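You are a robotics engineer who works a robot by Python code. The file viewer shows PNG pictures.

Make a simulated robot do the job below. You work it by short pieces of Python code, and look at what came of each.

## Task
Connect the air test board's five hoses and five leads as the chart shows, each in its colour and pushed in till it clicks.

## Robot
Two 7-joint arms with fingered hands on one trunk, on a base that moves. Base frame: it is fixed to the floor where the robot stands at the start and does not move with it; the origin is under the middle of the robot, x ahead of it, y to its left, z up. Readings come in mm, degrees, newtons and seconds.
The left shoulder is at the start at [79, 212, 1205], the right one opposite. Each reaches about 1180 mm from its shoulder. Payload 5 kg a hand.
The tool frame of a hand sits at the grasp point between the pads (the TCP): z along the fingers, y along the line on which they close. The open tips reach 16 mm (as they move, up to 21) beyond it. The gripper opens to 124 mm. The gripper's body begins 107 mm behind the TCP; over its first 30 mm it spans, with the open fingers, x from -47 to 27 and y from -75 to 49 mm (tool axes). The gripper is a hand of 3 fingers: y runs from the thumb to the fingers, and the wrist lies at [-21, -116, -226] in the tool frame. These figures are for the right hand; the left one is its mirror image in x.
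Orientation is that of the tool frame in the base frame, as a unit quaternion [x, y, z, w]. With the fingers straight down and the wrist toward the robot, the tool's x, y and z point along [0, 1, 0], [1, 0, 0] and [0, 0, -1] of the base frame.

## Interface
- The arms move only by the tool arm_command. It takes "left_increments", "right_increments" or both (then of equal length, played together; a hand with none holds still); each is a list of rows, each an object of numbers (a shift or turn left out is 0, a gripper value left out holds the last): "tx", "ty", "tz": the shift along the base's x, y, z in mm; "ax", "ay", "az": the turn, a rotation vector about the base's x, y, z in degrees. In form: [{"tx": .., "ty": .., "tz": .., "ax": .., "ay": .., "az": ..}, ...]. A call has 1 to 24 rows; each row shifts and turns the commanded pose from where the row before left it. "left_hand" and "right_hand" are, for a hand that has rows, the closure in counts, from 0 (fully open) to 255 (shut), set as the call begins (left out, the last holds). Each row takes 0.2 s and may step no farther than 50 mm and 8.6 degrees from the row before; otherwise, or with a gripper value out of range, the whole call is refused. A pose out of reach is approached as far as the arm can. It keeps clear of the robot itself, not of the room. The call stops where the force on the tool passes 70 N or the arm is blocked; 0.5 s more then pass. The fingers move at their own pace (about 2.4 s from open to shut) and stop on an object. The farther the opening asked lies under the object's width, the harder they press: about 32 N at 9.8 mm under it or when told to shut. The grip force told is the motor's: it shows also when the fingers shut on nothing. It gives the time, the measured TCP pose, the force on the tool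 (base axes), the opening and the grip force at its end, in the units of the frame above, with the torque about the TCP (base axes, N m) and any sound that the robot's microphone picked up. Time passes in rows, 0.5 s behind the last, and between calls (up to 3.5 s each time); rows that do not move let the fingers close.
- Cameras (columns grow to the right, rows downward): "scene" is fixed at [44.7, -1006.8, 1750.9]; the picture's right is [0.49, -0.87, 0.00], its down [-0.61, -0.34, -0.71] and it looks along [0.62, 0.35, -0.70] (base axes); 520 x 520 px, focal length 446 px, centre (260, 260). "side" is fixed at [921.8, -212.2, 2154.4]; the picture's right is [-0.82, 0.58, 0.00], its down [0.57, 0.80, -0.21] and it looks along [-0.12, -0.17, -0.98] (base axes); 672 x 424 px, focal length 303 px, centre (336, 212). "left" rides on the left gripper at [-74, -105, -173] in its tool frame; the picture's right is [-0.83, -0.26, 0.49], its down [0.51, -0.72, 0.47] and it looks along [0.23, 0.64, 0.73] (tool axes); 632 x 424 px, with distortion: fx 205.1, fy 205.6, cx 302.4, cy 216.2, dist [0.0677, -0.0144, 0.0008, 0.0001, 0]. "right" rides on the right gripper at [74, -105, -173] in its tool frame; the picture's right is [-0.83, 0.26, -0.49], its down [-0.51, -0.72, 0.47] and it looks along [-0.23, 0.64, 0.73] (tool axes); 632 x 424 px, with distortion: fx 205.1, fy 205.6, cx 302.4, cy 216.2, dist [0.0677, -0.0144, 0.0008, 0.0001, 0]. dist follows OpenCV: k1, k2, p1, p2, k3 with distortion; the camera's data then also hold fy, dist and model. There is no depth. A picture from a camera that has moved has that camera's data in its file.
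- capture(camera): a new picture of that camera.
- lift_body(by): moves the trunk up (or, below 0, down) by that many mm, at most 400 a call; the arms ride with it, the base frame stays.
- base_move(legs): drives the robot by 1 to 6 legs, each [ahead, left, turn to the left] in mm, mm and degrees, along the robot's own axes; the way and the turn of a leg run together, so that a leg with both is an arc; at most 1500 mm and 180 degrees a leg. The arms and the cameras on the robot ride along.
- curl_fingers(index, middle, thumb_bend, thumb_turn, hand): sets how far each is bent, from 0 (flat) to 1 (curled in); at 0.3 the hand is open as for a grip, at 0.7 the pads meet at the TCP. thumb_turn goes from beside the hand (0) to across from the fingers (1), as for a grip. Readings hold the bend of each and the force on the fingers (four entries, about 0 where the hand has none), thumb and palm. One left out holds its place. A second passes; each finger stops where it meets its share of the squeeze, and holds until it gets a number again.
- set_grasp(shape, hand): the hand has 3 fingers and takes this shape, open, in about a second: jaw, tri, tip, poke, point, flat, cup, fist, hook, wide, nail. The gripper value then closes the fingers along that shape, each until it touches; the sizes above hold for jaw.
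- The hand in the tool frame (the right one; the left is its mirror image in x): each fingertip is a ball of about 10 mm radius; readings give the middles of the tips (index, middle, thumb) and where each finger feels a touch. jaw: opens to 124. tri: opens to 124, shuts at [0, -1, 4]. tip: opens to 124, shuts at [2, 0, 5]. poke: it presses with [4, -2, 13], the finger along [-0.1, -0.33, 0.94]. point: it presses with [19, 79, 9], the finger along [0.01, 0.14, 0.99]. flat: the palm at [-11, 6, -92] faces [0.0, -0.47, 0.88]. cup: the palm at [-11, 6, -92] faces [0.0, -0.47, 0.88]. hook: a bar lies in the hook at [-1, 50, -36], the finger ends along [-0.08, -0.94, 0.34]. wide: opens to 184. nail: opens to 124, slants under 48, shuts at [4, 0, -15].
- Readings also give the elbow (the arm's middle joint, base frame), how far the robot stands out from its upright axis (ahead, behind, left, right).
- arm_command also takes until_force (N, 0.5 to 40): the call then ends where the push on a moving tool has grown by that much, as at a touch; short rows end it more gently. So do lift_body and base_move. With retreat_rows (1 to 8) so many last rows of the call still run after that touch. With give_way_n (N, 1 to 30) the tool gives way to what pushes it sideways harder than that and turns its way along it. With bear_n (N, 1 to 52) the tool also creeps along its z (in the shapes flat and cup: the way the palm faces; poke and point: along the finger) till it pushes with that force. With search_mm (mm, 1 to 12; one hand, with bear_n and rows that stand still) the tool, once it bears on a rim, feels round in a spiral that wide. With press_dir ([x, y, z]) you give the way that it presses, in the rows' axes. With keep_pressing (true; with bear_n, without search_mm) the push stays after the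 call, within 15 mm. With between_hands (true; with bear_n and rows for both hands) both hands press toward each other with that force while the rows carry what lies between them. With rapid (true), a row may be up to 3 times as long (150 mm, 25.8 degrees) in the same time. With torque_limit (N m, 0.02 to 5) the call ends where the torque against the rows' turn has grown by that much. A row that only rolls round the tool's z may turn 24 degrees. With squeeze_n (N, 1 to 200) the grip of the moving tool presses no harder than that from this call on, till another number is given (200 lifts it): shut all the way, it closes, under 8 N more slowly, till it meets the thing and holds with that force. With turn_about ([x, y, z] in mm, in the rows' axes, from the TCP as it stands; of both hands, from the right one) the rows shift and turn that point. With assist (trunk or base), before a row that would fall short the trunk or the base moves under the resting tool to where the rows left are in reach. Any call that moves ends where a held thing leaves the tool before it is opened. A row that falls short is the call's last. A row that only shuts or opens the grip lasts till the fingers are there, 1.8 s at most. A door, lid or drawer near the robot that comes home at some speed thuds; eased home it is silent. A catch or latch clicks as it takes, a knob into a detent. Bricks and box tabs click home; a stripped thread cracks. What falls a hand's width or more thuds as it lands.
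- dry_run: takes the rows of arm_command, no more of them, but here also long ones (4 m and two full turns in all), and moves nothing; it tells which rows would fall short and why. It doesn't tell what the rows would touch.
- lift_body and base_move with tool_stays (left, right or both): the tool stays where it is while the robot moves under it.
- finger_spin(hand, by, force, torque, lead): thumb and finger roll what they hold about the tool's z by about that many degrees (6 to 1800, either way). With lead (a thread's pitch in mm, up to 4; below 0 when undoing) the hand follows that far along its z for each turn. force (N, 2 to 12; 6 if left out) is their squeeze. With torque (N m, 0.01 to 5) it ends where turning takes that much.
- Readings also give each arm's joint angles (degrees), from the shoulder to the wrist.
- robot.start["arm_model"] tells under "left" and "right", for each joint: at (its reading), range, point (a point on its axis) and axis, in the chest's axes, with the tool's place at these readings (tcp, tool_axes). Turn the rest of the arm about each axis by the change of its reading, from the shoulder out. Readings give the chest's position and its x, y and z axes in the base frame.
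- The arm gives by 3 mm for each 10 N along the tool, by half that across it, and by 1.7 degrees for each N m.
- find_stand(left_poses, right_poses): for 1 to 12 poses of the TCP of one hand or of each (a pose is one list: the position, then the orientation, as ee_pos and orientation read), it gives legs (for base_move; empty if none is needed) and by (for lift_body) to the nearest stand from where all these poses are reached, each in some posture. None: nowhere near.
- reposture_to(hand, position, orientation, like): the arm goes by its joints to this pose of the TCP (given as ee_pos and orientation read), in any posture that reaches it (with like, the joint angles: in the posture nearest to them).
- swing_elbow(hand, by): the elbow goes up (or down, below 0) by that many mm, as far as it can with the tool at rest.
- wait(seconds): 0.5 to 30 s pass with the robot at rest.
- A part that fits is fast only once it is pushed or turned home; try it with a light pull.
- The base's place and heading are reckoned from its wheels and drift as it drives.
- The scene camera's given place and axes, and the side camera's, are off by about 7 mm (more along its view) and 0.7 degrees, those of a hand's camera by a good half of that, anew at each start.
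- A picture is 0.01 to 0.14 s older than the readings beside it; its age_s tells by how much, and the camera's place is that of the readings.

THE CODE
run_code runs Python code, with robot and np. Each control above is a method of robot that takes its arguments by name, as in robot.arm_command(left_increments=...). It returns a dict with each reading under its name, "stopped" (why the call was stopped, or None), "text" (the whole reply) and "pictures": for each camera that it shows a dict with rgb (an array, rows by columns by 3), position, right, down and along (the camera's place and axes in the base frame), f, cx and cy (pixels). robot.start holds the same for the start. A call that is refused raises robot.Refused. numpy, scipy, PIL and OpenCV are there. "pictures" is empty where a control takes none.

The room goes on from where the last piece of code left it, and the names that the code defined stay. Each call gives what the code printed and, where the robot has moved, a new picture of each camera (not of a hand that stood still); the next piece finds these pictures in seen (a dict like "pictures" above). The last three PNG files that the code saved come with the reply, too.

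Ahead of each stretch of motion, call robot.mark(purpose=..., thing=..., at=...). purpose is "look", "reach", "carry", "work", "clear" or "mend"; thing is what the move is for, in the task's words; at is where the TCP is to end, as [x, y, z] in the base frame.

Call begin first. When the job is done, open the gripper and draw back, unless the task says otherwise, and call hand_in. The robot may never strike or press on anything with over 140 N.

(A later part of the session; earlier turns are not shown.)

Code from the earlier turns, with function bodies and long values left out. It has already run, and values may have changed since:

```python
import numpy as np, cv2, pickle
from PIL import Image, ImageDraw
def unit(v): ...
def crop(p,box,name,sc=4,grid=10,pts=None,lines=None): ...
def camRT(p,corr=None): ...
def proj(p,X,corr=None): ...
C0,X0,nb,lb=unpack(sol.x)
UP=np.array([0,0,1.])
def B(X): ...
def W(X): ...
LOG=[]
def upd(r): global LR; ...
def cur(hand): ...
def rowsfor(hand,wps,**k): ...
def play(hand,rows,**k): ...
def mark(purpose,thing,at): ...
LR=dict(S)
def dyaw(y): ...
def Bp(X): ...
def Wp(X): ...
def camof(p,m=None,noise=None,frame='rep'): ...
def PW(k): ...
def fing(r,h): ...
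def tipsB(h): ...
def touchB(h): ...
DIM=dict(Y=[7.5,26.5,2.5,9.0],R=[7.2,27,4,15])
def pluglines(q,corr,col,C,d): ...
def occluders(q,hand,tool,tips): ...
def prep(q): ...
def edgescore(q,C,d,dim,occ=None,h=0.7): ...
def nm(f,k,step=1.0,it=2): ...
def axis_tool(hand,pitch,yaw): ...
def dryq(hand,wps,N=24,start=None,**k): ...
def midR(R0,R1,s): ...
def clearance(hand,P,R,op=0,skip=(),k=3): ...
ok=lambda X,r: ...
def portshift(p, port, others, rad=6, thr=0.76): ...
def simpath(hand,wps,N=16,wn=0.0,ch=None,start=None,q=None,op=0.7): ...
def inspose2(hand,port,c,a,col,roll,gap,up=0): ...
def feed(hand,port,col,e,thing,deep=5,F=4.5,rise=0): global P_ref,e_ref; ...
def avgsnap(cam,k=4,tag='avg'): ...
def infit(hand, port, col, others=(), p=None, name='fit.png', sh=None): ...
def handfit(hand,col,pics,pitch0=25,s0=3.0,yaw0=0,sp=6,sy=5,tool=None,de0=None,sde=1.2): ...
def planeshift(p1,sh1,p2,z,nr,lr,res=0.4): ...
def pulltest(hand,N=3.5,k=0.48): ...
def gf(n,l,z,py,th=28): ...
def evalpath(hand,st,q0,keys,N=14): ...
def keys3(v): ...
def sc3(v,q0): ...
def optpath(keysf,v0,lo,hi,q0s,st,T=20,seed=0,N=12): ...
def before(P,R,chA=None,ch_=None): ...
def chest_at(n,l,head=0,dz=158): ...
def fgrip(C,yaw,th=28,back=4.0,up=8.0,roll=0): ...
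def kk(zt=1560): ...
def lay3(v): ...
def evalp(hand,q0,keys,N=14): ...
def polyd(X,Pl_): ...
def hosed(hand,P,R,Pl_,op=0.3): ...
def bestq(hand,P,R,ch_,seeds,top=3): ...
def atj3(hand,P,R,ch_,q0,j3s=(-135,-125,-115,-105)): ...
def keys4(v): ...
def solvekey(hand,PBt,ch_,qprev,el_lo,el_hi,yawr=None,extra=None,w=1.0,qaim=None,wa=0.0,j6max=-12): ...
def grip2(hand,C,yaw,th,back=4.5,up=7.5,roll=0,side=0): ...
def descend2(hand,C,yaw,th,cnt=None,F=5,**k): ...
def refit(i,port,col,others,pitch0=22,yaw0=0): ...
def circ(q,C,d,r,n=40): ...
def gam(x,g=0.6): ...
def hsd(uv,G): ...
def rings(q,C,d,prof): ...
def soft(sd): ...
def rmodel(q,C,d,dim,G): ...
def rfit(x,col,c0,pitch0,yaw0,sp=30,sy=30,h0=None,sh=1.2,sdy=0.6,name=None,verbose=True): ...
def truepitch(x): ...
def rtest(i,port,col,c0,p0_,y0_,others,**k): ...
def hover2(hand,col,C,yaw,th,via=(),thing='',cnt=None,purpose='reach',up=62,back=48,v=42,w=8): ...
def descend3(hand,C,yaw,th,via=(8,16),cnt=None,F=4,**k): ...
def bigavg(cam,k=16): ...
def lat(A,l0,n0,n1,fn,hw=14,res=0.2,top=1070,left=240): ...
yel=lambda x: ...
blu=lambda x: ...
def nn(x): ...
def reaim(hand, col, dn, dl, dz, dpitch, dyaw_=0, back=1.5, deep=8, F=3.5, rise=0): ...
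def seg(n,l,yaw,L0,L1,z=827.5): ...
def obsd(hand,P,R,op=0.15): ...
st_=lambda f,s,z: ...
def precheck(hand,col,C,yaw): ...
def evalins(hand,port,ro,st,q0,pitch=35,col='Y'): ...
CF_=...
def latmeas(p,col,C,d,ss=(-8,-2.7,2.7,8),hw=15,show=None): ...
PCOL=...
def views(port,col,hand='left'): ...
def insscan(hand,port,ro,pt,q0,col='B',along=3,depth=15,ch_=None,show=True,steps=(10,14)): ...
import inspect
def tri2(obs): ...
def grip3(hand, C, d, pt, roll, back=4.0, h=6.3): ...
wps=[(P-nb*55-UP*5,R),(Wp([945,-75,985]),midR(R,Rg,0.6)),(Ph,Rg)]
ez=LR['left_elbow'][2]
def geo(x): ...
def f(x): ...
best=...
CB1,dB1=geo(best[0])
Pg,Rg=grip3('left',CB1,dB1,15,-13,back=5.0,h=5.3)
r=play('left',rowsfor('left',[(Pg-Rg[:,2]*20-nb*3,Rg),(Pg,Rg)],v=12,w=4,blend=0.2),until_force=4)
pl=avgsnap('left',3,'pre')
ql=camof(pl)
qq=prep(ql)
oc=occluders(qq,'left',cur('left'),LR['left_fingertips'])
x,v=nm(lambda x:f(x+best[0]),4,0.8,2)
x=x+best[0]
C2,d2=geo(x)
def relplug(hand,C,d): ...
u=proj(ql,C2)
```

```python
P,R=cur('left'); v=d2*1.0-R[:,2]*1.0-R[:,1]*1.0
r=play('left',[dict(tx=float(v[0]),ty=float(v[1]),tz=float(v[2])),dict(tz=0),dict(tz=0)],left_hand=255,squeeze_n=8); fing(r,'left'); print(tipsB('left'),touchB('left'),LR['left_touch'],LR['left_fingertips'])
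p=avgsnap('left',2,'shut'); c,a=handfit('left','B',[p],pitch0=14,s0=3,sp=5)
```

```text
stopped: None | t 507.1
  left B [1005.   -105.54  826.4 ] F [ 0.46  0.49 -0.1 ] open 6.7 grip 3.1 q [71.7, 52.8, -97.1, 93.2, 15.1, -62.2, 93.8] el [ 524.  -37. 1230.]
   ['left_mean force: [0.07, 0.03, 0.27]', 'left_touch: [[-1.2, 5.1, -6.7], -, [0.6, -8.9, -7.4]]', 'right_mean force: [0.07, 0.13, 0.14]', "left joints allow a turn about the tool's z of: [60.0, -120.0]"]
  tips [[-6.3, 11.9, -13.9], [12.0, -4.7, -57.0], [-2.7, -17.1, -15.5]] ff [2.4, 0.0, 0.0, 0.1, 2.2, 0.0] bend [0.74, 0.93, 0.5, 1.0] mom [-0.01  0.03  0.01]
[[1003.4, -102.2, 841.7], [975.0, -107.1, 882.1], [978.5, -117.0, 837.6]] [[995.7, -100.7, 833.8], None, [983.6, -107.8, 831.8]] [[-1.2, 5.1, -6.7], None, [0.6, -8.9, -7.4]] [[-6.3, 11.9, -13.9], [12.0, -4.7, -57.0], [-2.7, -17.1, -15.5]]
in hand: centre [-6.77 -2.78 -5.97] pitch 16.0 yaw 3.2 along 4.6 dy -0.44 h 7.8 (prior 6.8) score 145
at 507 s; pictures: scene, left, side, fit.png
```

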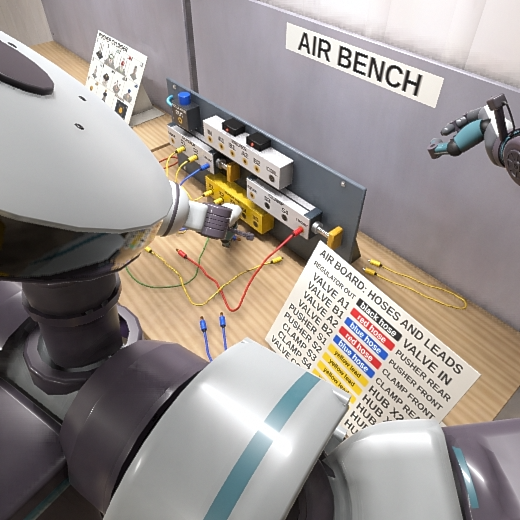

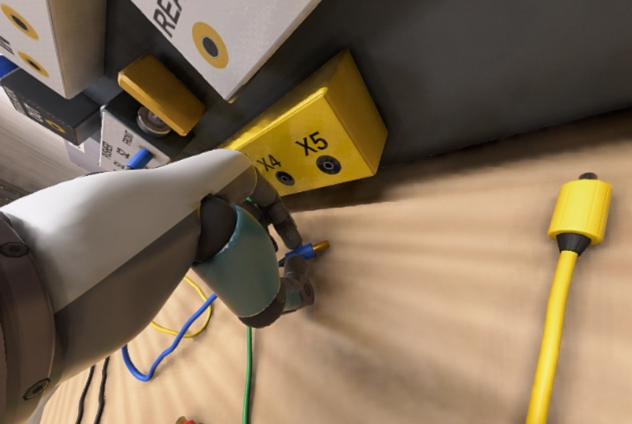

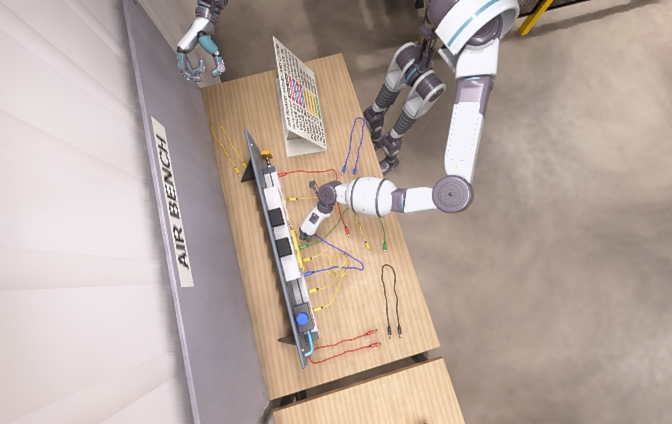

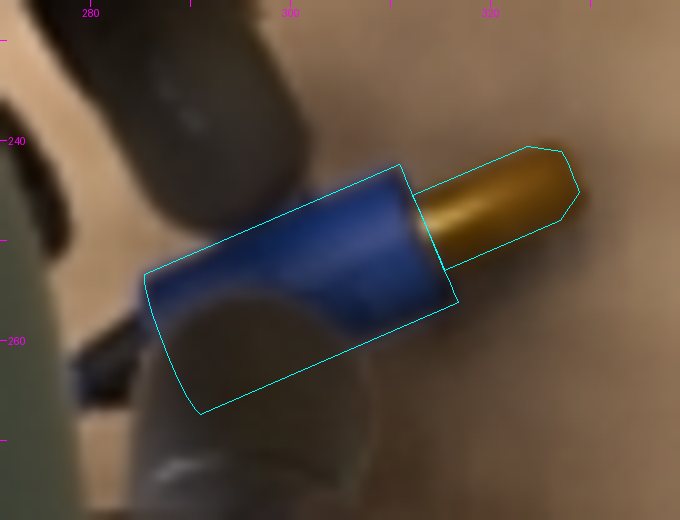

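```python
print(type(LOG[-1]), LOG[-1].keys() if isinstance(LOG[-1],dict) else LOG[-1])
for x in LOG:
    t=x.get('left_touch')
    if t and isinstance(t[0],(list,tuple)):
        ft=x['left_fingertips']; print(x['clock'],np.round(Bp(np.array(x['left_ee_pos']))),'op',x['left_opening'],'g',x['left_grip_force'],t[0],t[2],'sep %.1f'%(ft[0][1]-ft[2][1]),np.round(B(np.array(x['left_force'])),1))
```

```text
<class 'dict'> dict_keys(['stopped', 'text', 'clock', 'left_ee_pos', 'left_orientation', 'left_force', 'left_mean force', 'left_moment', 'left_opening', 'left_grip_force', 'left_shape', 'left_bend', 'left_finger forces', 'left_fingertips', 'left_touch', 'left_joint angles', 'left_elbow', 'right_ee_pos', 'right_orientation', 'right_force', 'right_mean force', 'right_moment', 'right_opening', 'right_grip_force', 'right_shape', 'right_bend', 'right_finger forces', 'right_fingertips', 'right_joint angles', 'right_elbow', "left joints allow a turn about the tool's z of", 'trunk travel left (down, up)', 'robot x, y, heading', 'stands out', 'chest position', 'chest axes'])
169.6 [ 691. -127.  822.] op 6.8 g 5.1 [-1.2, 3.6, -6.7] [-0.1, -9.7, -7.8] sep 28.7 [0.3 0.3 0.3]
176.7 [992.  21. 875.] op 3.2 g 11.7 [-3.4, 5.1, -5.9] [-3.4, -9.6, -6.5] sep 26.9 [-0.3 -0.6  0.5]
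180.0 [1021.   23.  874.] op 2.9 g 26.1 [-2.2, 5.9, -5.6] [-0.6, -9.1, -5.9] sep 27.3 [-0.4  0.3 -1.3]
182.3 [1028.   22.  876.] op 3.3 g 32.4 [0.1, 4.5, -6.0] [-0.1, -9.5, -6.7] sep 28.0 [-11.9  -0.2  -0.8]
184.7 [1024.   22.  873.] op 1.9 g 32.3 [-3.3, 4.9, -6.6] [-2.1, -8.3, -6.4] sep 27.0 [7.5 0.1 0.6]
196.4 [ 825. -193.  822.] op 28.7 g 0.1 [-4.8, 47.3, -11.8] None sep 48.7 [-0.1 -0.6  0.6]
198.5 [ 825. -193.  822.] op 5.8 g 4.1 [0.6, 4.1, -6.4] [-0.6, -10.2, -9.8] sep 28.7 [ 0.1 -1.   0.9]
201.6 [ 762. -413.  926.] op 4.6 g 11.2 [-0.9, 4.5, -5.8] [-1.3, -9.9, -7.4] sep 27.5 [-0.1  1.6 -0.5]
205.7 [ 754. -593.  924.] op 4.6 g 11.7 [0.1, 4.1, -5.4] [-0.7, -10.4, -7.4] sep 27.5 [ 0.2  0.5 -0.9]
209.7 [ 731. -679.  934.] op 4.0 g 11.4 [-1.0, 3.9, -5.8] [-0.4, -9.6, -6.5] sep 28.7 [0.2 0.7 0.4]
212.2 [ 732. -678. 1089.] op 4.0 g 11.8 [-0.5, 3.7, -5.1] [-0.8, -9.8, -7.1] sep 28.7 [ 0.9 -0.6  0.7]
217.3 [ 667.   65. 1388.] op 3.6 g 11.3 [-5.3, 5.2, -5.4] [-4.0, -10.1, -6.6] sep 26.5 [-0.1 -0.  -1.8]
223.3 [932. -40. 924.] op 1.9 g 11.1 [-1.7, 4.5, -7.0] [1.5, -9.5, -5.2] sep 26.8 [-0.2  0.2 -0.7]
225.2 [999. -35. 870.] op 2.4 g 11.6 [-2.3, 4.3, -7.2] [2.3, -9.2, -4.5] sep 27.0 [-0.   0.1 -0.5]
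226.3 [1012.  -36.  872.] op 2.4 g 12.0 [-2.9, 3.7, -8.4] [2.4, -9.7, -5.1] sep 27.0 [ 0.4  0.6 -1.4]
228.2 [1018.  -35.  870.] op 2.5 g 18.1 [-1.0, 4.9, -6.8] [1.5, -8.6, -5.6] sep 28.1 [ 0.  -0.1 -0.4]
229.1 [1018.  -37.  874.] op 3.0 g 11.6 [-0.5, 4.9, -6.8] [1.1, -9.6, -5.3] sep 28.1 [ 0.5 -0.3 -0.5]
231.3 [1022.  -35.  876.] op 3.2 g 19.7 [-1.8, 5.1, -7.5] [1.9, -9.2, -6.0] sep 26.7 [0.2 1.4 0.7]
238.5 [1026.  -33.  860.] op 5.9 g 12.2 [-4.1, 5.5, -10.8] [-3.3, -9.4, -12.9] sep 27.8 [0.1 1.  0.1]
240.6 [1019.  -33.  872.] op 4.4 g 8.8 [-3.7, 5.2, -9.4] [-2.7, -8.9, -11.3] sep 26.5 [0.1 0.7 0. ]
242.1 [1024.  -33.  873.] op 3.9 g 31.7 [-4.5, 5.3, -7.6] [-4.1, -8.9, -9.7] sep 27.0 [-6.8 -1.7 -0.5]
243.9 [1025.  -34.  872.] op 3.9 g 31.9 [-4.5, 4.8, -9.4] [-3.2, -8.8, -9.9] sep 27.2 [-4.7 -0.   0.7]
246.4 [1030.  -34.  874.] op 4.7 g 31.9 [-2.0, 5.4, -8.7] [-0.5, -7.8, -10.3] sep 25.5 [-20.3  -1.    0.1]
247.8 [1033.  -35.  872.] op 4.3 g 32.3 [-3.0, 5.7, -9.1] [0.3, -7.4, -11.5] sep 26.8 [-9.2  6.9  1.5]
249.5 [1031.  -36.  872.] op 3.9 g 32.2 [-4.7, 5.1, -8.9] [-0.7, -7.6, -11.5] sep 24.8 [3.8 3.3 1.1]
261.1 [ 911. -125.  822.] op 27.9 g 0.0 [-1.9, 27.5, -7.2] None sep 49.2 [-0.9  2.   5.1]
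262.5 [ 904. -127.  822.] op 27.6 g 0.1 [-3.0, 34.2, -7.7] None sep 50.9 [-0.5  0.6  3.3]
264.0 [ 910. -127.  821.] op 4.4 g 11.0 [-2.5, 3.7, -5.3] [0.7, -10.5, -6.8] sep 28.7 [0.2 0.4 1.4]
265.9 [ 896. -193.  824.] op 3.5 g 10.7 [0.1, 4.5, -5.8] [-0.4, -11.1, -6.1] sep 28.4 [0.9 0.8 5.3]
267.7 [ 848. -213.  822.] op 3.5 g 10.8 [0.2, 3.4, -4.8] [-0.1, -9.8, -6.0] sep 28.4 [ 1.2 -0.1  3.1]
271.8 [ 847. -223.  819.] op 7.2 g 7.2 [-2.6, 4.9, -13.3] [-4.0, -10.4, -11.2] sep 29.1 [-0.4  0.  -0.2]
275.1 [ 774. -487.  931.] op 4.4 g 12.1 [-3.3, 4.0, -10.9] [-3.4, -9.1, -11.0] sep 27.4 [-0.4  0.  -0.4]
279.4 [ 762.  -68. 1384.] op 3.1 g 14.3 [-6.8, 5.3, -7.1] [-7.1, -8.7, -8.3] sep 25.0 [ 0.7 -0.4 -0.7]
289.0 [ 839. -136.  825.] op 5.0 g 5.5 [-0.7, 4.3, -6.1] [0.2, -10.5, -9.2] sep 28.5 [-0.6  0.7  0.2]
292.3 [ 991. -335.  972.] op 3.8 g 10.8 [-1.2, 4.8, -6.0] [-2.9, -9.2, -8.7] sep 27.4 [-0.6 -0.3 -0.8]
294.5 [1012. -334.  973.] op 3.5 g 10.3 [-1.1, 5.7, -5.8] [-1.9, -8.9, -8.1] sep 27.4 [ 0.   1.1 -0.8]
298.1 [1022. -336.  973.] op 2.4 g 20.4 [-5.1, 4.8, -4.9] [-1.3, -8.4, -7.3] sep 26.3 [0.4 1.6 0.4]
300.1 [1028. -335.  975.] op 1.3 g 31.4 [0.2, 5.1, -4.8] [0.0, -9.1, -7.2] sep 25.9 [-8.5 -0.2 -1. ]
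302.2 [1036. -335.  975.] op 1.6 g 32.6 [-0.1, 5.1, -4.6] [-0.4, -9.3, -7.0] sep 26.6 [-16.5   0.4   2.6]
304.2 [1035. -335.  976.] op 1.1 g 32.7 [-2.5, 5.3, -5.8] [-0.5, -7.5, -8.5] sep 26.0 [7.2 2.2 3. ]
390.9 [837. 166. 821.] op 6.1 g 11.2 [-0.8, 4.8, -6.1] [-1.1, -8.9, -6.9] sep 28.1 [ 0.4 -0.   2.2]
394.4 [849. 154. 958.] op 4.4 g 10.9 [0.0, 5.2, -5.6] [0.8, -9.9, -4.9] sep 29.2 [-0.3  0.3 -0.4]
398.3 [991.  78. 972.] op 4.0 g 10.1 [0.1, 5.3, -5.7] [0.9, -8.2, -5.1] sep 28.2 [-0.4  0.9 -0.5]
399.7 [1014.   77.  974.] op 4.0 g 10.9 [0.0, 4.7, -6.2] [0.7, -8.9, -5.4] sep 28.2 [ 0.6  0.7 -1.1]
401.7 [1021.   78.  972.] op 4.0 g 14.4 [0.2, 6.0, -6.7] [-0.1, -8.9, -5.6] sep 28.2 [-0.9  1.4 -0.5]
403.1 [1024.   78.  974.] op 3.4 g 23.1 [-0.1, 6.3, -5.7] [2.6, -8.5, -4.6] sep 28.2 [-0.3 -0.9 -1. ]
405.5 [1023.   77.  976.] op 0.0 g 22.9 [-33.4, 44.3, -38.9] None sep 12.1 [-5.9  0.6  2.3]
416.5 [905. -36. 820.] op 4.2 g 10.8 [-2.4, 5.7, -5.9] [-2.7, -9.1, -8.1] sep 28.2 [-0.1  0.1  2.5]
421.7 [992.  78. 972.] op 1.8 g 10.9 [-2.4, 4.7, -6.6] [-0.7, -9.0, -6.6] sep 28.5 [0.9 0.  0. ]
423.3 [1014.   79.  972.] op 1.9 g 10.9 [-1.3, 5.4, -6.4] [-0.2, -8.1, -7.2] sep 28.5 [ 0.5 -0.1  0.2]
425.1 [1019.   80.  972.] op 2.3 g 18.1 [-0.2, 4.4, -5.9] [0.3, -10.1, -7.6] sep 28.2 [ 0.  -0.3 -0.7]
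426.7 [1022.   79.  971.] op 2.7 g 14.5 [0.0, 4.4, -5.7] [0.5, -8.2, -7.4] sep 28.2 [-1.3 -1.  -0.8]
428.2 [1017.   80.  973.] op 2.8 g 10.7 [-1.9, 3.6, -7.4] [-0.6, -10.2, -6.9] sep 28.9 [-0.2 -0.5  0.5]
429.6 [1018.   79.  974.] op 2.1 g 14.4 [-4.1, 4.4, -5.5] [-2.0, -8.6, -6.6] sep 28.0 [-1.2  0.5 -0.5]
431.4 [1016.   75.  971.] op 2.4 g 10.4 [-2.3, 4.6, -6.7] [-0.7, -9.2, -7.0] sep 28.1 [-0.7  0.8 -0.2]
433.6 [1023.   75.  974.] op 2.0 g 19.1 [-0.9, 4.7, -5.8] [0.6, -9.9, -5.5] sep 27.2 [0.1 1.4 0.1]
435.1 [1029.   77.  973.] op 1.5 g 32.3 [-0.1, 5.2, -4.3] [0.7, -8.8, -6.0] sep 28.0 [-7.4  1.1  1.1]
437.2 [1035.   77.  974.] op 2.1 g 32.4 [-1.7, 5.5, -6.5] [-1.6, -9.1, -8.0] sep 25.9 [-17.5  -0.7  -0.3]
438.3 [1038.   78.  975.] op 2.1 g 32.1 [-1.9, 5.7, -6.2] [-0.7, -9.1, -8.2] sep 25.9 [-16.   -1.1   0.1]
440.0 [1039.   77.  974.] op 2.0 g 32.6 [-3.3, 4.3, -6.8] [-0.7, -8.4, -7.9] sep 26.8 [3.1 0.4 2.4]
465.1 [703.  -4. 821.] op 7.1 g 4.7 [-0.3, 3.9, -6.4] [-0.6, -12.8, -9.9] sep 28.5 [0.6 0.3 0.4]
468.6 [ 850.  -38. 1017.] op 4.0 g 12.6 [-2.2, 4.6, -7.1] [-1.9, -10.6, -6.8] sep 26.8 [-0.3  0.4 -0.2]
472.1 [ 993.  -45. 1071.] op 4.0 g 10.9 [-0.6, 5.5, -5.9] [1.3, -9.8, -6.3] sep 27.7 [ 0.2  1.  -0.6]
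477.5 [ 996.  -51. 1070.] op 4.1 g 10.7 [0.8, 4.4, -5.5] [0.4, -9.8, -6.5] sep 28.1 [-0.9  0.3 -0.4]
480.1 [1009.  -52. 1069.] op 4.5 g 10.4 [-1.1, 5.0, -6.4] [-1.9, -10.0, -7.5] sep 28.1 [-1.  -0.1 -0.1]
482.5 [1023.  -50. 1071.] op 4.5 g 15.7 [-0.3, 4.2, -6.5] [0.1, -10.3, -7.3] sep 28.1 [-0.4 -0.8 -0.4]
507.1 [ 992. -101.  826.] op 6.7 g 3.1 [-1.2, 5.1, -6.7] [0.6, -8.9, -7.4] sep 29.0 [ 0.5  0.5 -0.1]
at 507 s; pictures: none, as the robot has not moved
```

```python
a0=axis_tool('left',0,-2); c0=np.array([-4.5,-2.6,-14.7])+a0*5.5+np.array([0,0,7.4])
Pi,Ri=inspose2('left','B1',c0,a0,'B',12,68,up=4)
P,R=cur('left')
wps=[(P+UP*22-nb*10,R),(Wp([955,-92,930]),midR(R,Ri,0.35)),(Wp([935,-65,1030]),midR(R,Ri,0.85)),(Pi,Ri)]
Pf,Rf=inspose2('left','B1',c0,a0,'B',12,-15)
print(dryq('left',wps+[(Pf,Rf)])); o=simpath('left',wps+[(Pf,Rf)],N=12,op=0.1)
for x in o: print(x)
print(Bp(Pi),clearance('left',Pf,Rf,0,skip=('B1',),k=3))
```

```text
every row is in reach
  worst ((2, 'valves', 'index'), array([1026.,  -54., 1074.]), array([ 87.,  48., -80.,  79.,  59., -98., 105.]), np.float64(0.0), array([ 573.,  -41., 1318.]))
  end ((2, 'valves', 'index'), array([1026.,  -54., 1074.]), array([ 87.,  48., -80.,  79.,  59., -98., 105.]), np.float64(0.0), array([ 573.,  -41., 1318.])) max err 0.0
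((20, 'hub', 'index'), array([ 979., -100.,  859.]), array([ 73.,  55., -96.,  97.,  18., -66.,  94.]), np.float64(0.0), array([ 500.,  -22., 1246.]))
((32, 'hub', 'index'), array([970., -97., 885.]), array([ 75.,  56., -94.,  99.,  23., -70.,  95.]), np.float64(0.0), array([ 493.,  -16., 1257.]))
((51, 'clamp', 'index'), array([962., -94., 910.]), array([ 76.,  58., -92., 101.,  28., -74.,  97.]), np.float64(0.0), array([ 488.,  -12., 1267.]))
((55, 'valves', 'index'), array([955., -91., 933.]), array([ 77.,  59., -90., 102.,  33., -77.,  99.]), np.float64(0.0), array([ 483.,   -8., 1276.]))
((58, 'valves', 'index'), array([950., -85., 955.]), array([ 78.,  59., -89., 102.,  37., -81., 101.]), np.float64(0.0), array([ 480.,   -5., 1283.]))
((65, 'valves', 'index'), array([946., -80., 976.]), array([ 79.,  60., -87., 102.,  42., -84., 103.]), np.float64(0.0), array([ 478.,   -3., 1290.]))
((70, 'sol', 'cam'), array([942., -74., 997.]), array([ 80.,  60., -85., 101.,  46., -87., 105.]), np.float64(0.0), array([ 476.,   -1., 1297.]))
((80, 'sol', 'cam'), array([ 938.,  -68., 1019.]), array([ 81.,  61., -83., 101.,  50., -90., 108.]), np.float64(0.0), array([ 474.,    0., 1304.]))
((84, 'valves', 'index'), array([ 939.,  -61., 1043.]), array([ 83.,  61., -81.,  99.,  55., -93., 110.]), np.float64(0.0), array([ 477.,    1., 1311.]))
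((72, 'valves', 'index'), array([ 957.,  -55., 1068.]), array([ 85.,  58., -79.,  94.,  58., -96., 111.]), np.float64(0.0), array([ 497.,   -6., 1317.]))
((38, 'valves', 'index'), array([ 991.,  -54., 1073.]), array([ 86.,  53., -80.,  87.,  59., -97., 108.]), np.float64(0.0), array([ 535.,  -21., 1318.]))
((2, 'valves', 'index'), array([1026.,  -54., 1074.]), array([ 87.,  48., -80.,  79.,  59., -98., 105.]), np.float64(0.0), array([ 573.,  -41., 1318.]))
[ 944.04  -54.02 1071.18] [(1.6, 'valves', 'index'), (5.6, 'sol', 'index'), (45.2, 'plate', 'index')]
at 507 s; pictures: scene, side
```

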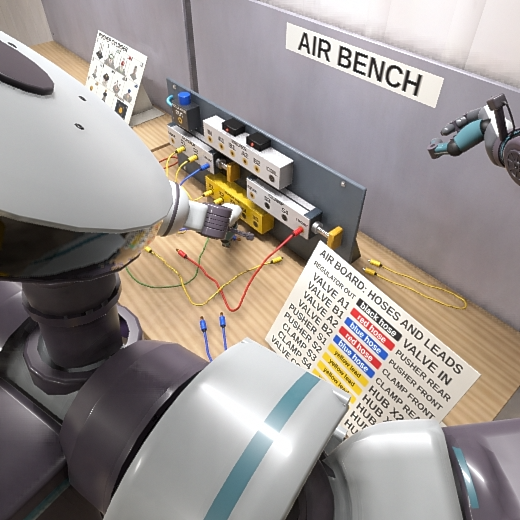

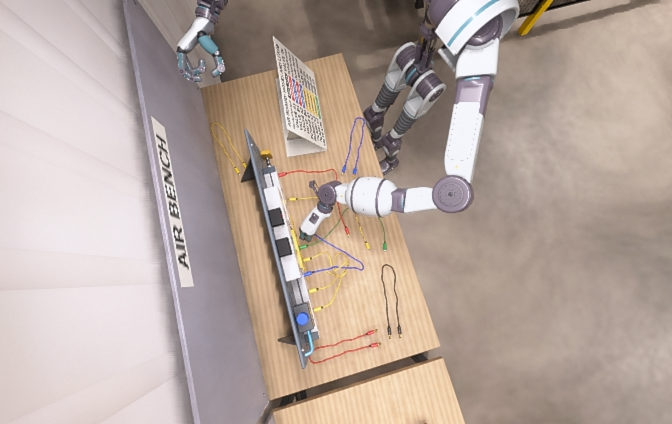

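```python
mark('carry','blue hose plug to VALVE B1',Pf)
r=play('left',rowsfor('left',wps,v=22,w=5),left_hand=255,squeeze_n=200); fing(r,'left')
p=avgsnap('left',3,'B1'); c,a=handfit('left','B',[p],pitch0=3,s0=3.2,yaw0=-2,sp=12,sy=4)
Image.fromarray(p['rgb']).resize((1264,848),Image.BICUBIC).save('b.png')
```

```text
stopped: None | t 510.8
  left B [ 957.87  -56.99 1072.8 ] F [-0.32  0.84 -0.4 ] open 3.2 grip 31.9 q [84.3, 60.0, -79.1, 96.2, 58.7, -96.4, 111.7] el [ 497.   -6. 1322.]
   ['left_touch: [[-0.5, 5.1, -4.9], -, [0.3, -8.8, -6.9]]', "left joints allow a turn about the tool's z of: [260.0, -80.0]"]
  tips [[-7.1, 12.6, -13.1], [12.0, -2.9, -70.1], [-3.0, -15.7, -16.1]] ff [26.7, 0.0, 0.0, 0.1, 26.8, 0.0] bend [0.74, 1.0, 0.5, 1.0] mom [-0.01 -0.   -0.02]
in hand: centre [-7.29 -2.72 -5.63] pitch 9.9 yaw -2.7 along 3.8 dy -1.00 h 8.4 (prior 6.8) score 455
at 511 s; pictures: scene, left, side, fit.png, b.png
```

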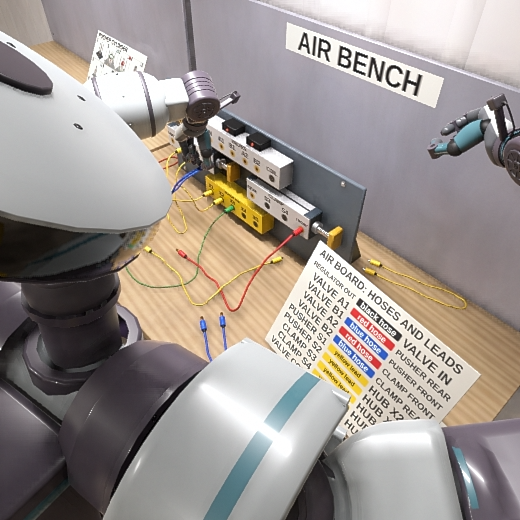

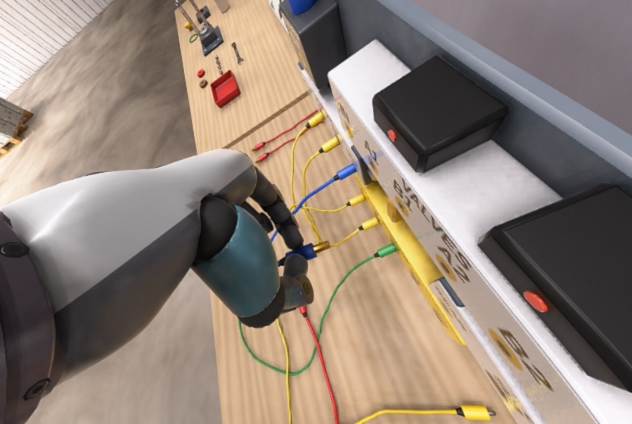

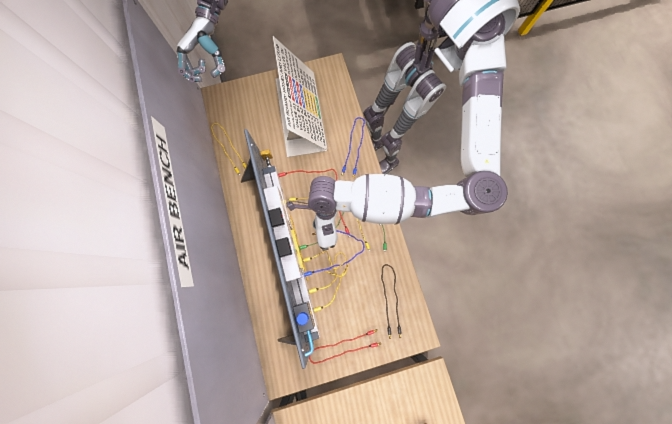

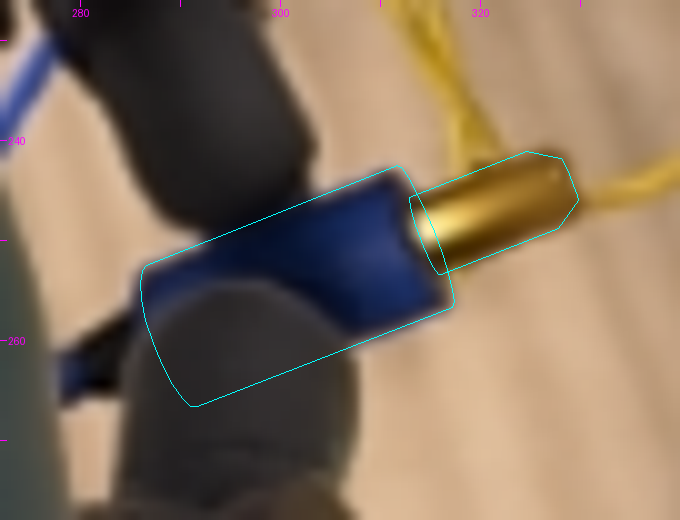

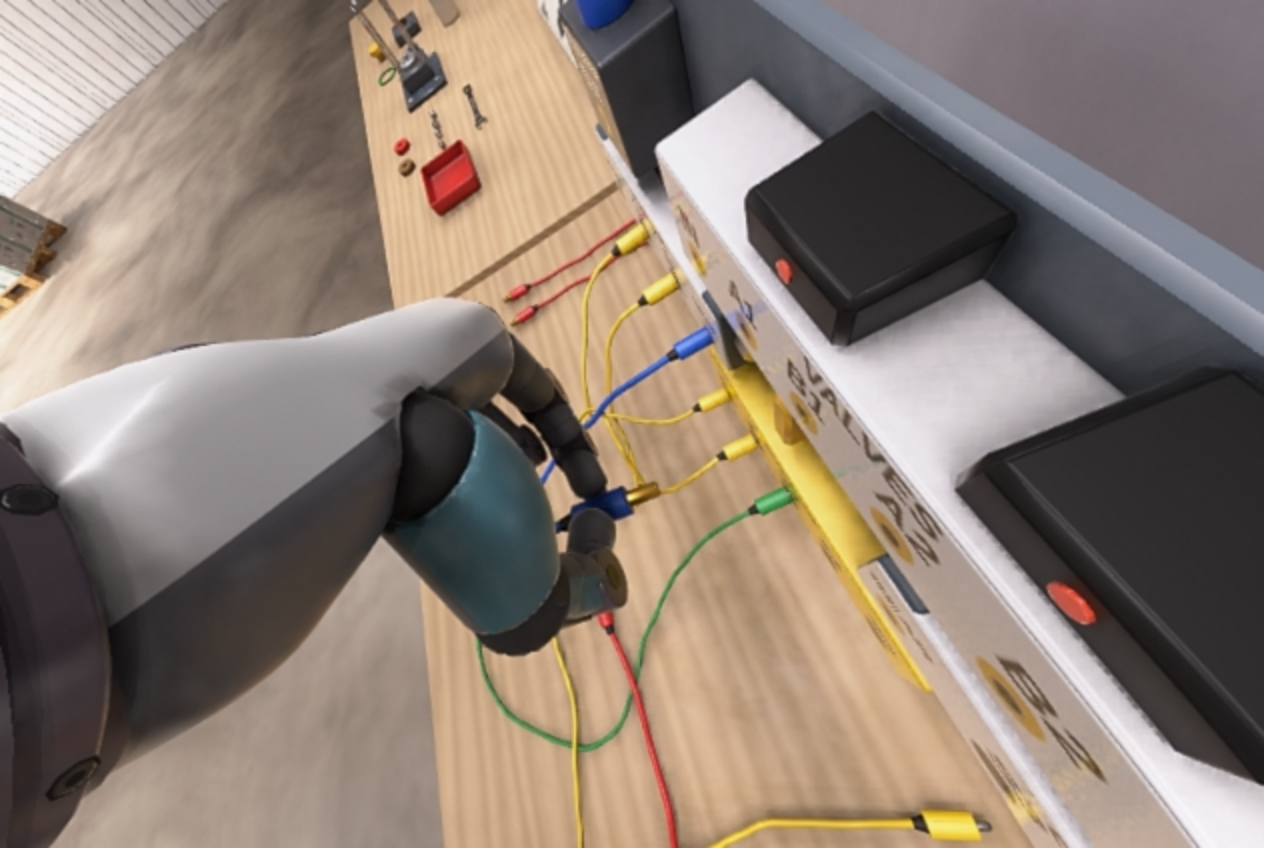

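```python
def multi(col,hand,port,cams=('scene','side'),k=8,hw=16,name='a.png',sc=None,ctr=8):
    P,R=cur(hand); C=P+R@c; d=R@a; oth='right' if hand=='left' else 'left'; ims=[]; out={}
    for cam in tuple(cams)+(oth,):
        p_=avgsnap(cam,k,'m'); out[cam]=p_; q=camof(p_); u=proj(q,C+ctr*d)
        try: ims.append(np.array(crop(q,(int(u[0])-hw,int(u[1])-hw,int(u[0])+hw,int(u[1])+hw),None,480/(2*hw),grid=1000,lines=pluglines(q,None,col,C,d)+[circ(q,PW(port),nb,10.5)])))
        except Exception as e: print(cam,e)
    Image.fromarray(np.hstack(ims)).save(name); return out
mm_=multi('B','left','B1')
for k_,p_ in mm_.items(): print(k_,Bp(camRT(camof(p_))[1]))
```

```text
scene [ 359.48 -938.38 1760.34]
side [ 942.41  107.75 2151.58]
right [1049.48 -689.45 1459.37]
at 511 s; pictures: a.png
```

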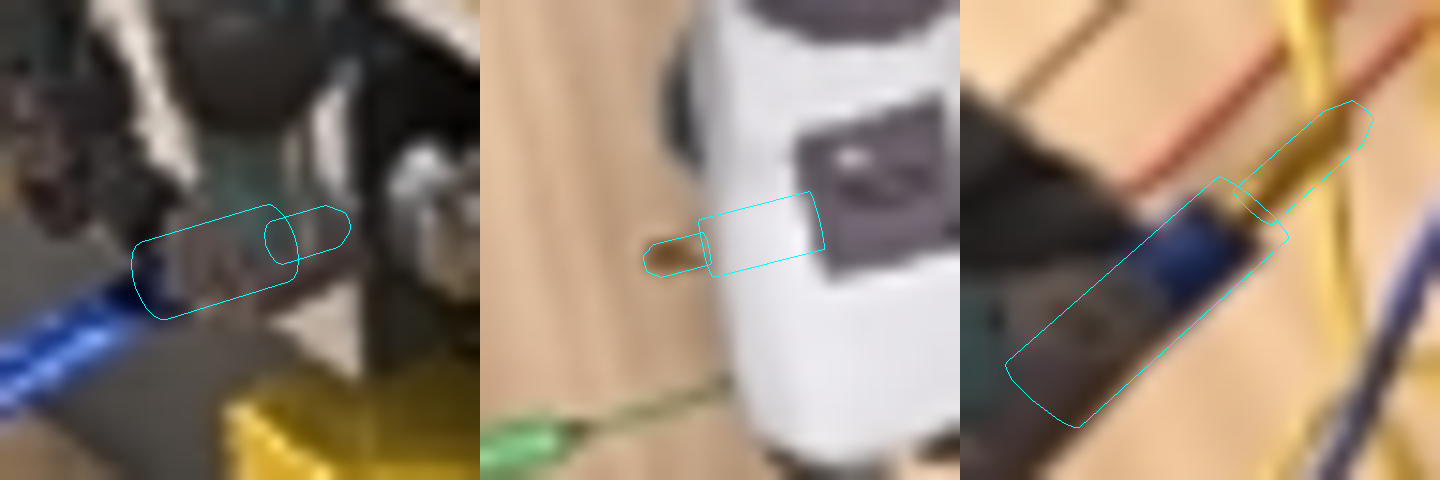

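```python
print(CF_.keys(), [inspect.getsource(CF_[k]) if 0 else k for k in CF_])
pS=bigavg('side',16); pR=bigavg('right',12)
def seatC(k): return PW(k)-nb*(DIM[PCOL[k]][1]/2+0.5)
for nm__,p_ in (('side',pS),('right',pR)):
    for k in ('PF','X2','X3','X1','S2','CF'):
        try:
            u,o,sl,out=latmeas(p_,PCOL[k],seatC(k),nb); print(nm__,k,B(u),round(o,2),round(sl,1),np.round(out,1))
        except Exception as e: print(k,e)
P,R=cur('left'); C=P+R@c; d=R@a
def prof(p_,C,d,s0,s1,hw=14):
    q=camof(p_); cam=camRT(q)[1]; v=unit(C-cam); u=unit(np.cross(v,d)); u=u*np.sign(u@lb if abs(u@lb)>abs(u@UP) else u@UP)
    ts=np.arange(hw,-hw-.01,-0.2); ss=np.arange(s0,s1,0.2); X=C+ss[None,:,None]*d+ts[:,None,None]*u; uv=proj(q,X).astype(np.float32)-0.5
    im=cv2.remap(p_['rgb'],uv[...,0],uv[...,1],cv2.INTER_CUBIC); im=cv2.resize(im,None,fx=2,fy=2); h=im.shape[0]//2
    for t in (0,4,-4,7.2,-7.2): im[int(h-t*10),::6]=(0,255,255)
    for s in (13.5,28.5,-13.5):
        if s0<s<s1: im[::6,int((s-s0)*10)]=(0,255,255)
    return im,u
i1,u1=prof(pS,C,d,-35,40); i2,u2=prof(pR,C,d,-35,40); i3,u3=prof(p,C,d,-35,40); print(B(u1),B(u2),B(u3))
Image.fromarray(np.vstack([i1,i2,i3])).save('a.png')
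SH=portshift(p,'B1',('A1','A2','IN','B2'),thr=0.5); q=camof(p); u=proj(q,PW('B1')); crop(q,(u[0]-50,u[1]-60,u[0]+70,u[1]+80),'b.png',6,lines=[circ(q,PW(k)+SH,nb,10.5) for k in ('A1','B1','A2')])
```

```text
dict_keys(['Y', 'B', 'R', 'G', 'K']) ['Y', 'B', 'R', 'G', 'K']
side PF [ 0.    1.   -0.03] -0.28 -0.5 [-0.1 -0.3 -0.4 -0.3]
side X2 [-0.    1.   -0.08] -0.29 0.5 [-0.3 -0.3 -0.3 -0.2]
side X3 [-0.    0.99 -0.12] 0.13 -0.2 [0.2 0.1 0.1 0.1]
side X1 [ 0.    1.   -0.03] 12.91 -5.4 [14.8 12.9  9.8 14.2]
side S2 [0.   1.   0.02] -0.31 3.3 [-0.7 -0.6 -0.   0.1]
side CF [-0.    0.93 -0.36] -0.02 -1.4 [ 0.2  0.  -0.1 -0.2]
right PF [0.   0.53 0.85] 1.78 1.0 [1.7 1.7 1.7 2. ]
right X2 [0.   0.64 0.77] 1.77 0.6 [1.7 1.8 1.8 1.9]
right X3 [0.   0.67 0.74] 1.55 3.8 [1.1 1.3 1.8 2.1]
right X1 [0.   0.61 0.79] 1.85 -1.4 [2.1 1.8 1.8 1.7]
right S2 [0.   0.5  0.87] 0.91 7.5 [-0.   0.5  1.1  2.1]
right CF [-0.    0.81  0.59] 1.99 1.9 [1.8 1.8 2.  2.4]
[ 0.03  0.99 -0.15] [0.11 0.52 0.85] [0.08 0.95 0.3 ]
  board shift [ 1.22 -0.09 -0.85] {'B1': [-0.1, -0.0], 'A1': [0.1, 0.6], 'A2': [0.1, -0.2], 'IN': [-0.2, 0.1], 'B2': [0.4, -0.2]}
at 511 s; pictures: a.png, b.png
```

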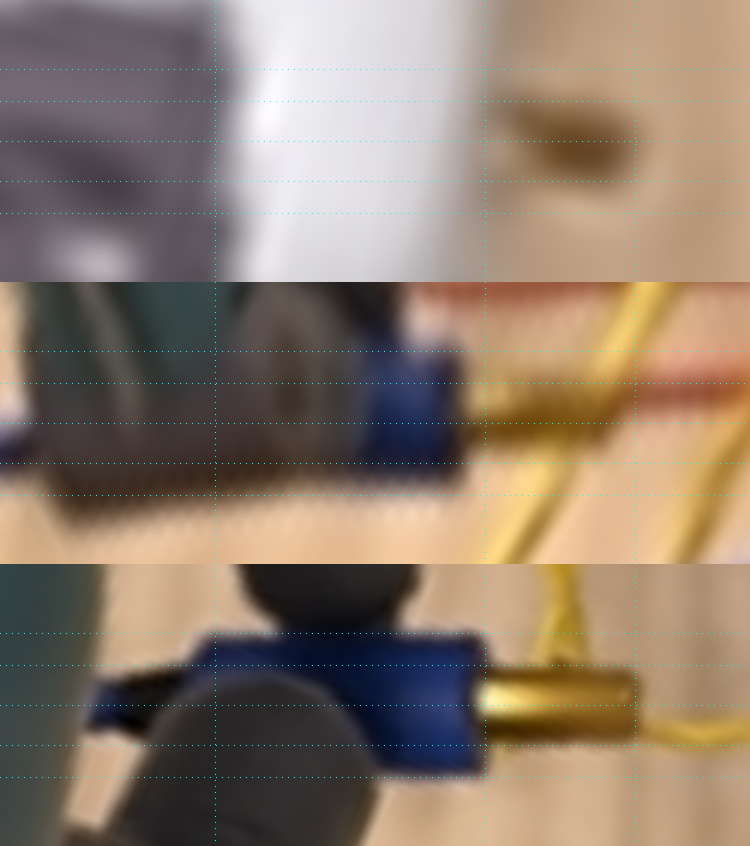

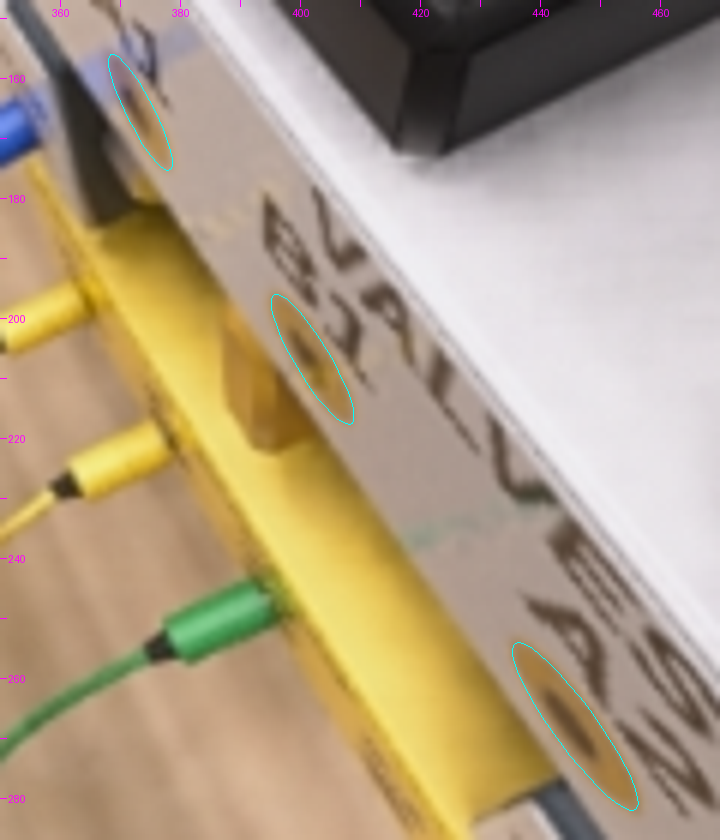

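```python
SH=W([1.2,0.25,0.45])
Pi,Ri=inspose2('left','B1',c,a,'B',12,9,up=-1.0); Pi=Pi+SH
mark('work','blue hose plug into VALVE B1',Pi+nb*24)
r=play('left',rowsfor('left',[(Pi,Ri)],v=12,w=3),until_force=5); fing(r,'left')
p=avgsnap('left',3,'B1'); c_old,a_old=c.copy(),a.copy(); c,a=handfit('left','B',[p],pitch0=9,s0=1.6,yaw0=-2.7,sp=8,sy=1.5)
def tipe(hand,port,col):
    P,R=cur(hand); return B(P+R@(c+a*(DIM[col][1]/2+DIM[col][3]))-PW(port)-SH), np.degrees(np.arcsin(B(R@a)[1:]))
print(tipe('left','B1','B'))
pS=bigavg('side',12); pR=bigavg('right',12); P,R=cur('left'); C=P+R@c; d=R@a
i1,u1=prof(pS,C,d,-35,40); i2,u2=prof(pR,C,d,-35,40); i3,u3=prof(p,C,d,-35,40); print(B(u1),B(u2),B(u3))
Image.fromarray(np.vstack([i1,i2,i3])).save('a.png')
```

```text
stopped: None | t 513.8
  left B [1020.76  -57.24 1075.6 ] F [-0.98 -0.8  -1.1 ] open 2.8 grip 32.4 q [84.9, 54.7, -78.6, 89.2, 56.7, -93.2, 113.9] el [ 537.  -21. 1314.]
   ['left_touch: [[-1.1, 5.4, -5.0], -, [2.2, -8.7, -5.8]]', "left joints allow a turn about the tool's z of: [250.0, -80.0]"]
  tips [[-6.8, 11.6, -12.5], [11.8, -1.6, -71.0], [-2.9, -16.8, -14.6]] ff [28.7, 0.0, 0.0, 0.1, 28.7, 0.1] bend [0.74, 1.0, 0.5, 1.0] mom [-0.02 -0.02 -0.03]
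in hand: centre [-7.12 -3.21 -6.09] pitch 8.2 yaw -1.3 along 3.3 dy -0.53 h 7.1 (prior 6.8) score 529
(array([-9.1 ,  0.93,  1.49]), array([1.49, 0.51]))
[-0.02  0.99 -0.15] [-0.02  0.51  0.86] [-0.03  0.95  0.31]
at 514 s; pictures: scene, left, side, fit.png, a.png
```

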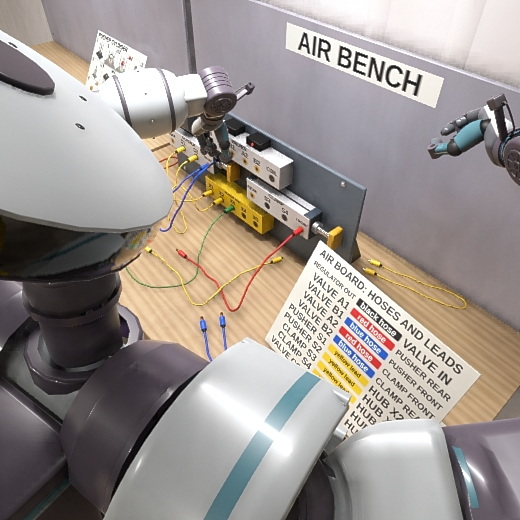

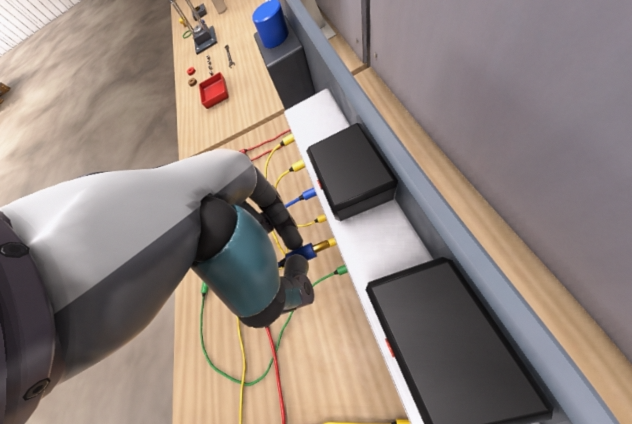

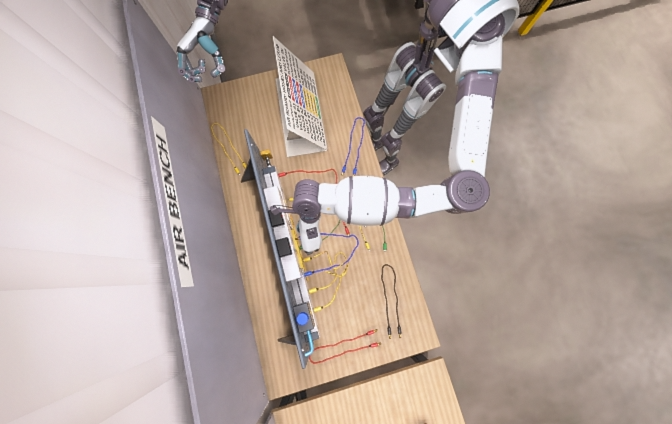

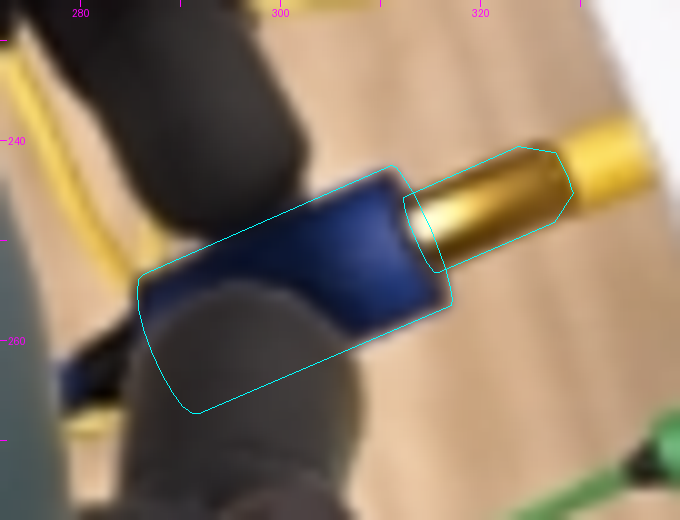

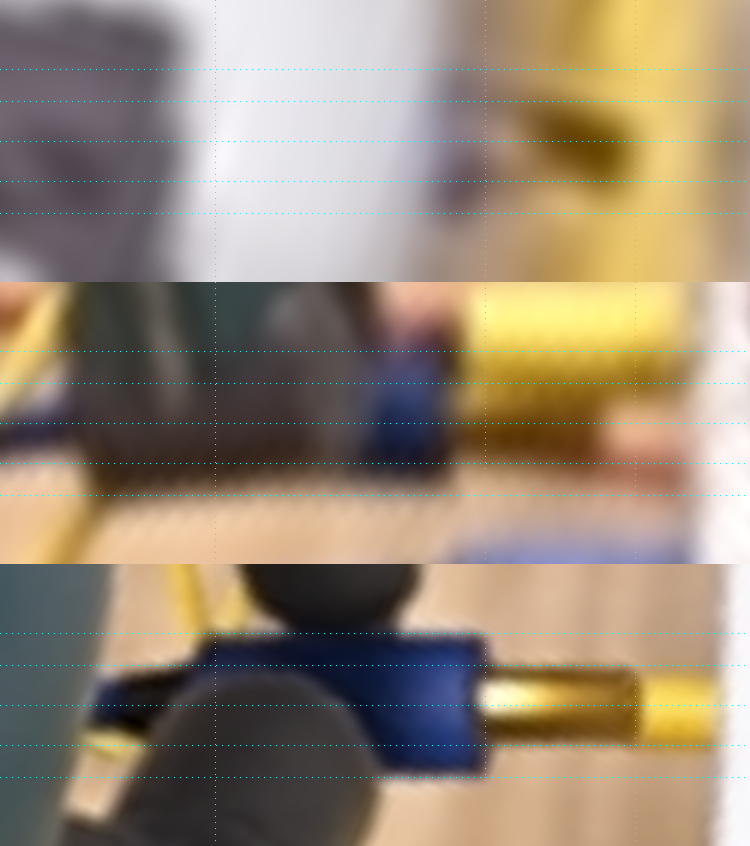

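```python
e=np.array([-9.1,0.7,1.2])
r=feed('left','B1','B',e,'blue hose plug into VALVE B1',deep=6.5,F=3.5); fing(r,'left')
p=avgsnap('left',3,'B1in'); c_old,a_old=c.copy(),a.copy(); P,R=cur('left'); C=P+R@c; d=R@a
pR=bigavg('right',10); pS=bigavg('side',10)
i1,u1=prof(pS,C,d,-35,40); i2,u2=prof(pR,C,d,-35,40); i3,u3=prof(p,C,d,-35,40)
Image.fromarray(np.vstack([i1,i2,i3])).save('a.png'); print(tipe('left','B1','B'))
```

```text
stopped: stopped in row 10 (left hand): the force on the tool changed by as much as was asked; the commanded pose now lies on the row's line, as far along as the tool got | t 517.2
  left B [1033.88  -58.63 1073.9 ] F [-0.94 -0.35  0.3 ] open 2.5 grip 32.1 q [84.9, 53.0, -78.4, 86.8, 56.2, -93.0, 113.3] el [ 552.  -28. 1313.]
   ['left_touch: [[-0.5, 4.4, -6.1], -, [3.2, -10.1, -5.9]]', "left joints allow a turn about the tool's z of: [250.0, -80.0]", "stopped in row 10 (left hand): the force on the tool changed by as much as was asked; the commanded pose now lies on the row's line, as far along as the tool got"]
  tip at [ 4.02 -0.69 -0.5 ]
  tips [[-6.8, 11.6, -12.5], [11.8, -1.6, -71.0], [-2.9, -16.8, -14.6]] ff [28.8, 0.1, 0.0, 0.0, 29.1, 0.0] bend [0.74, 1.0, 0.5, 1.0] mom [ 0.03 -0.04  0.01]
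(array([ 4.02, -0.46, -0.21]), array([1.49, 0.51]))
at 517 s; pictures: scene, left, side, a.png
```

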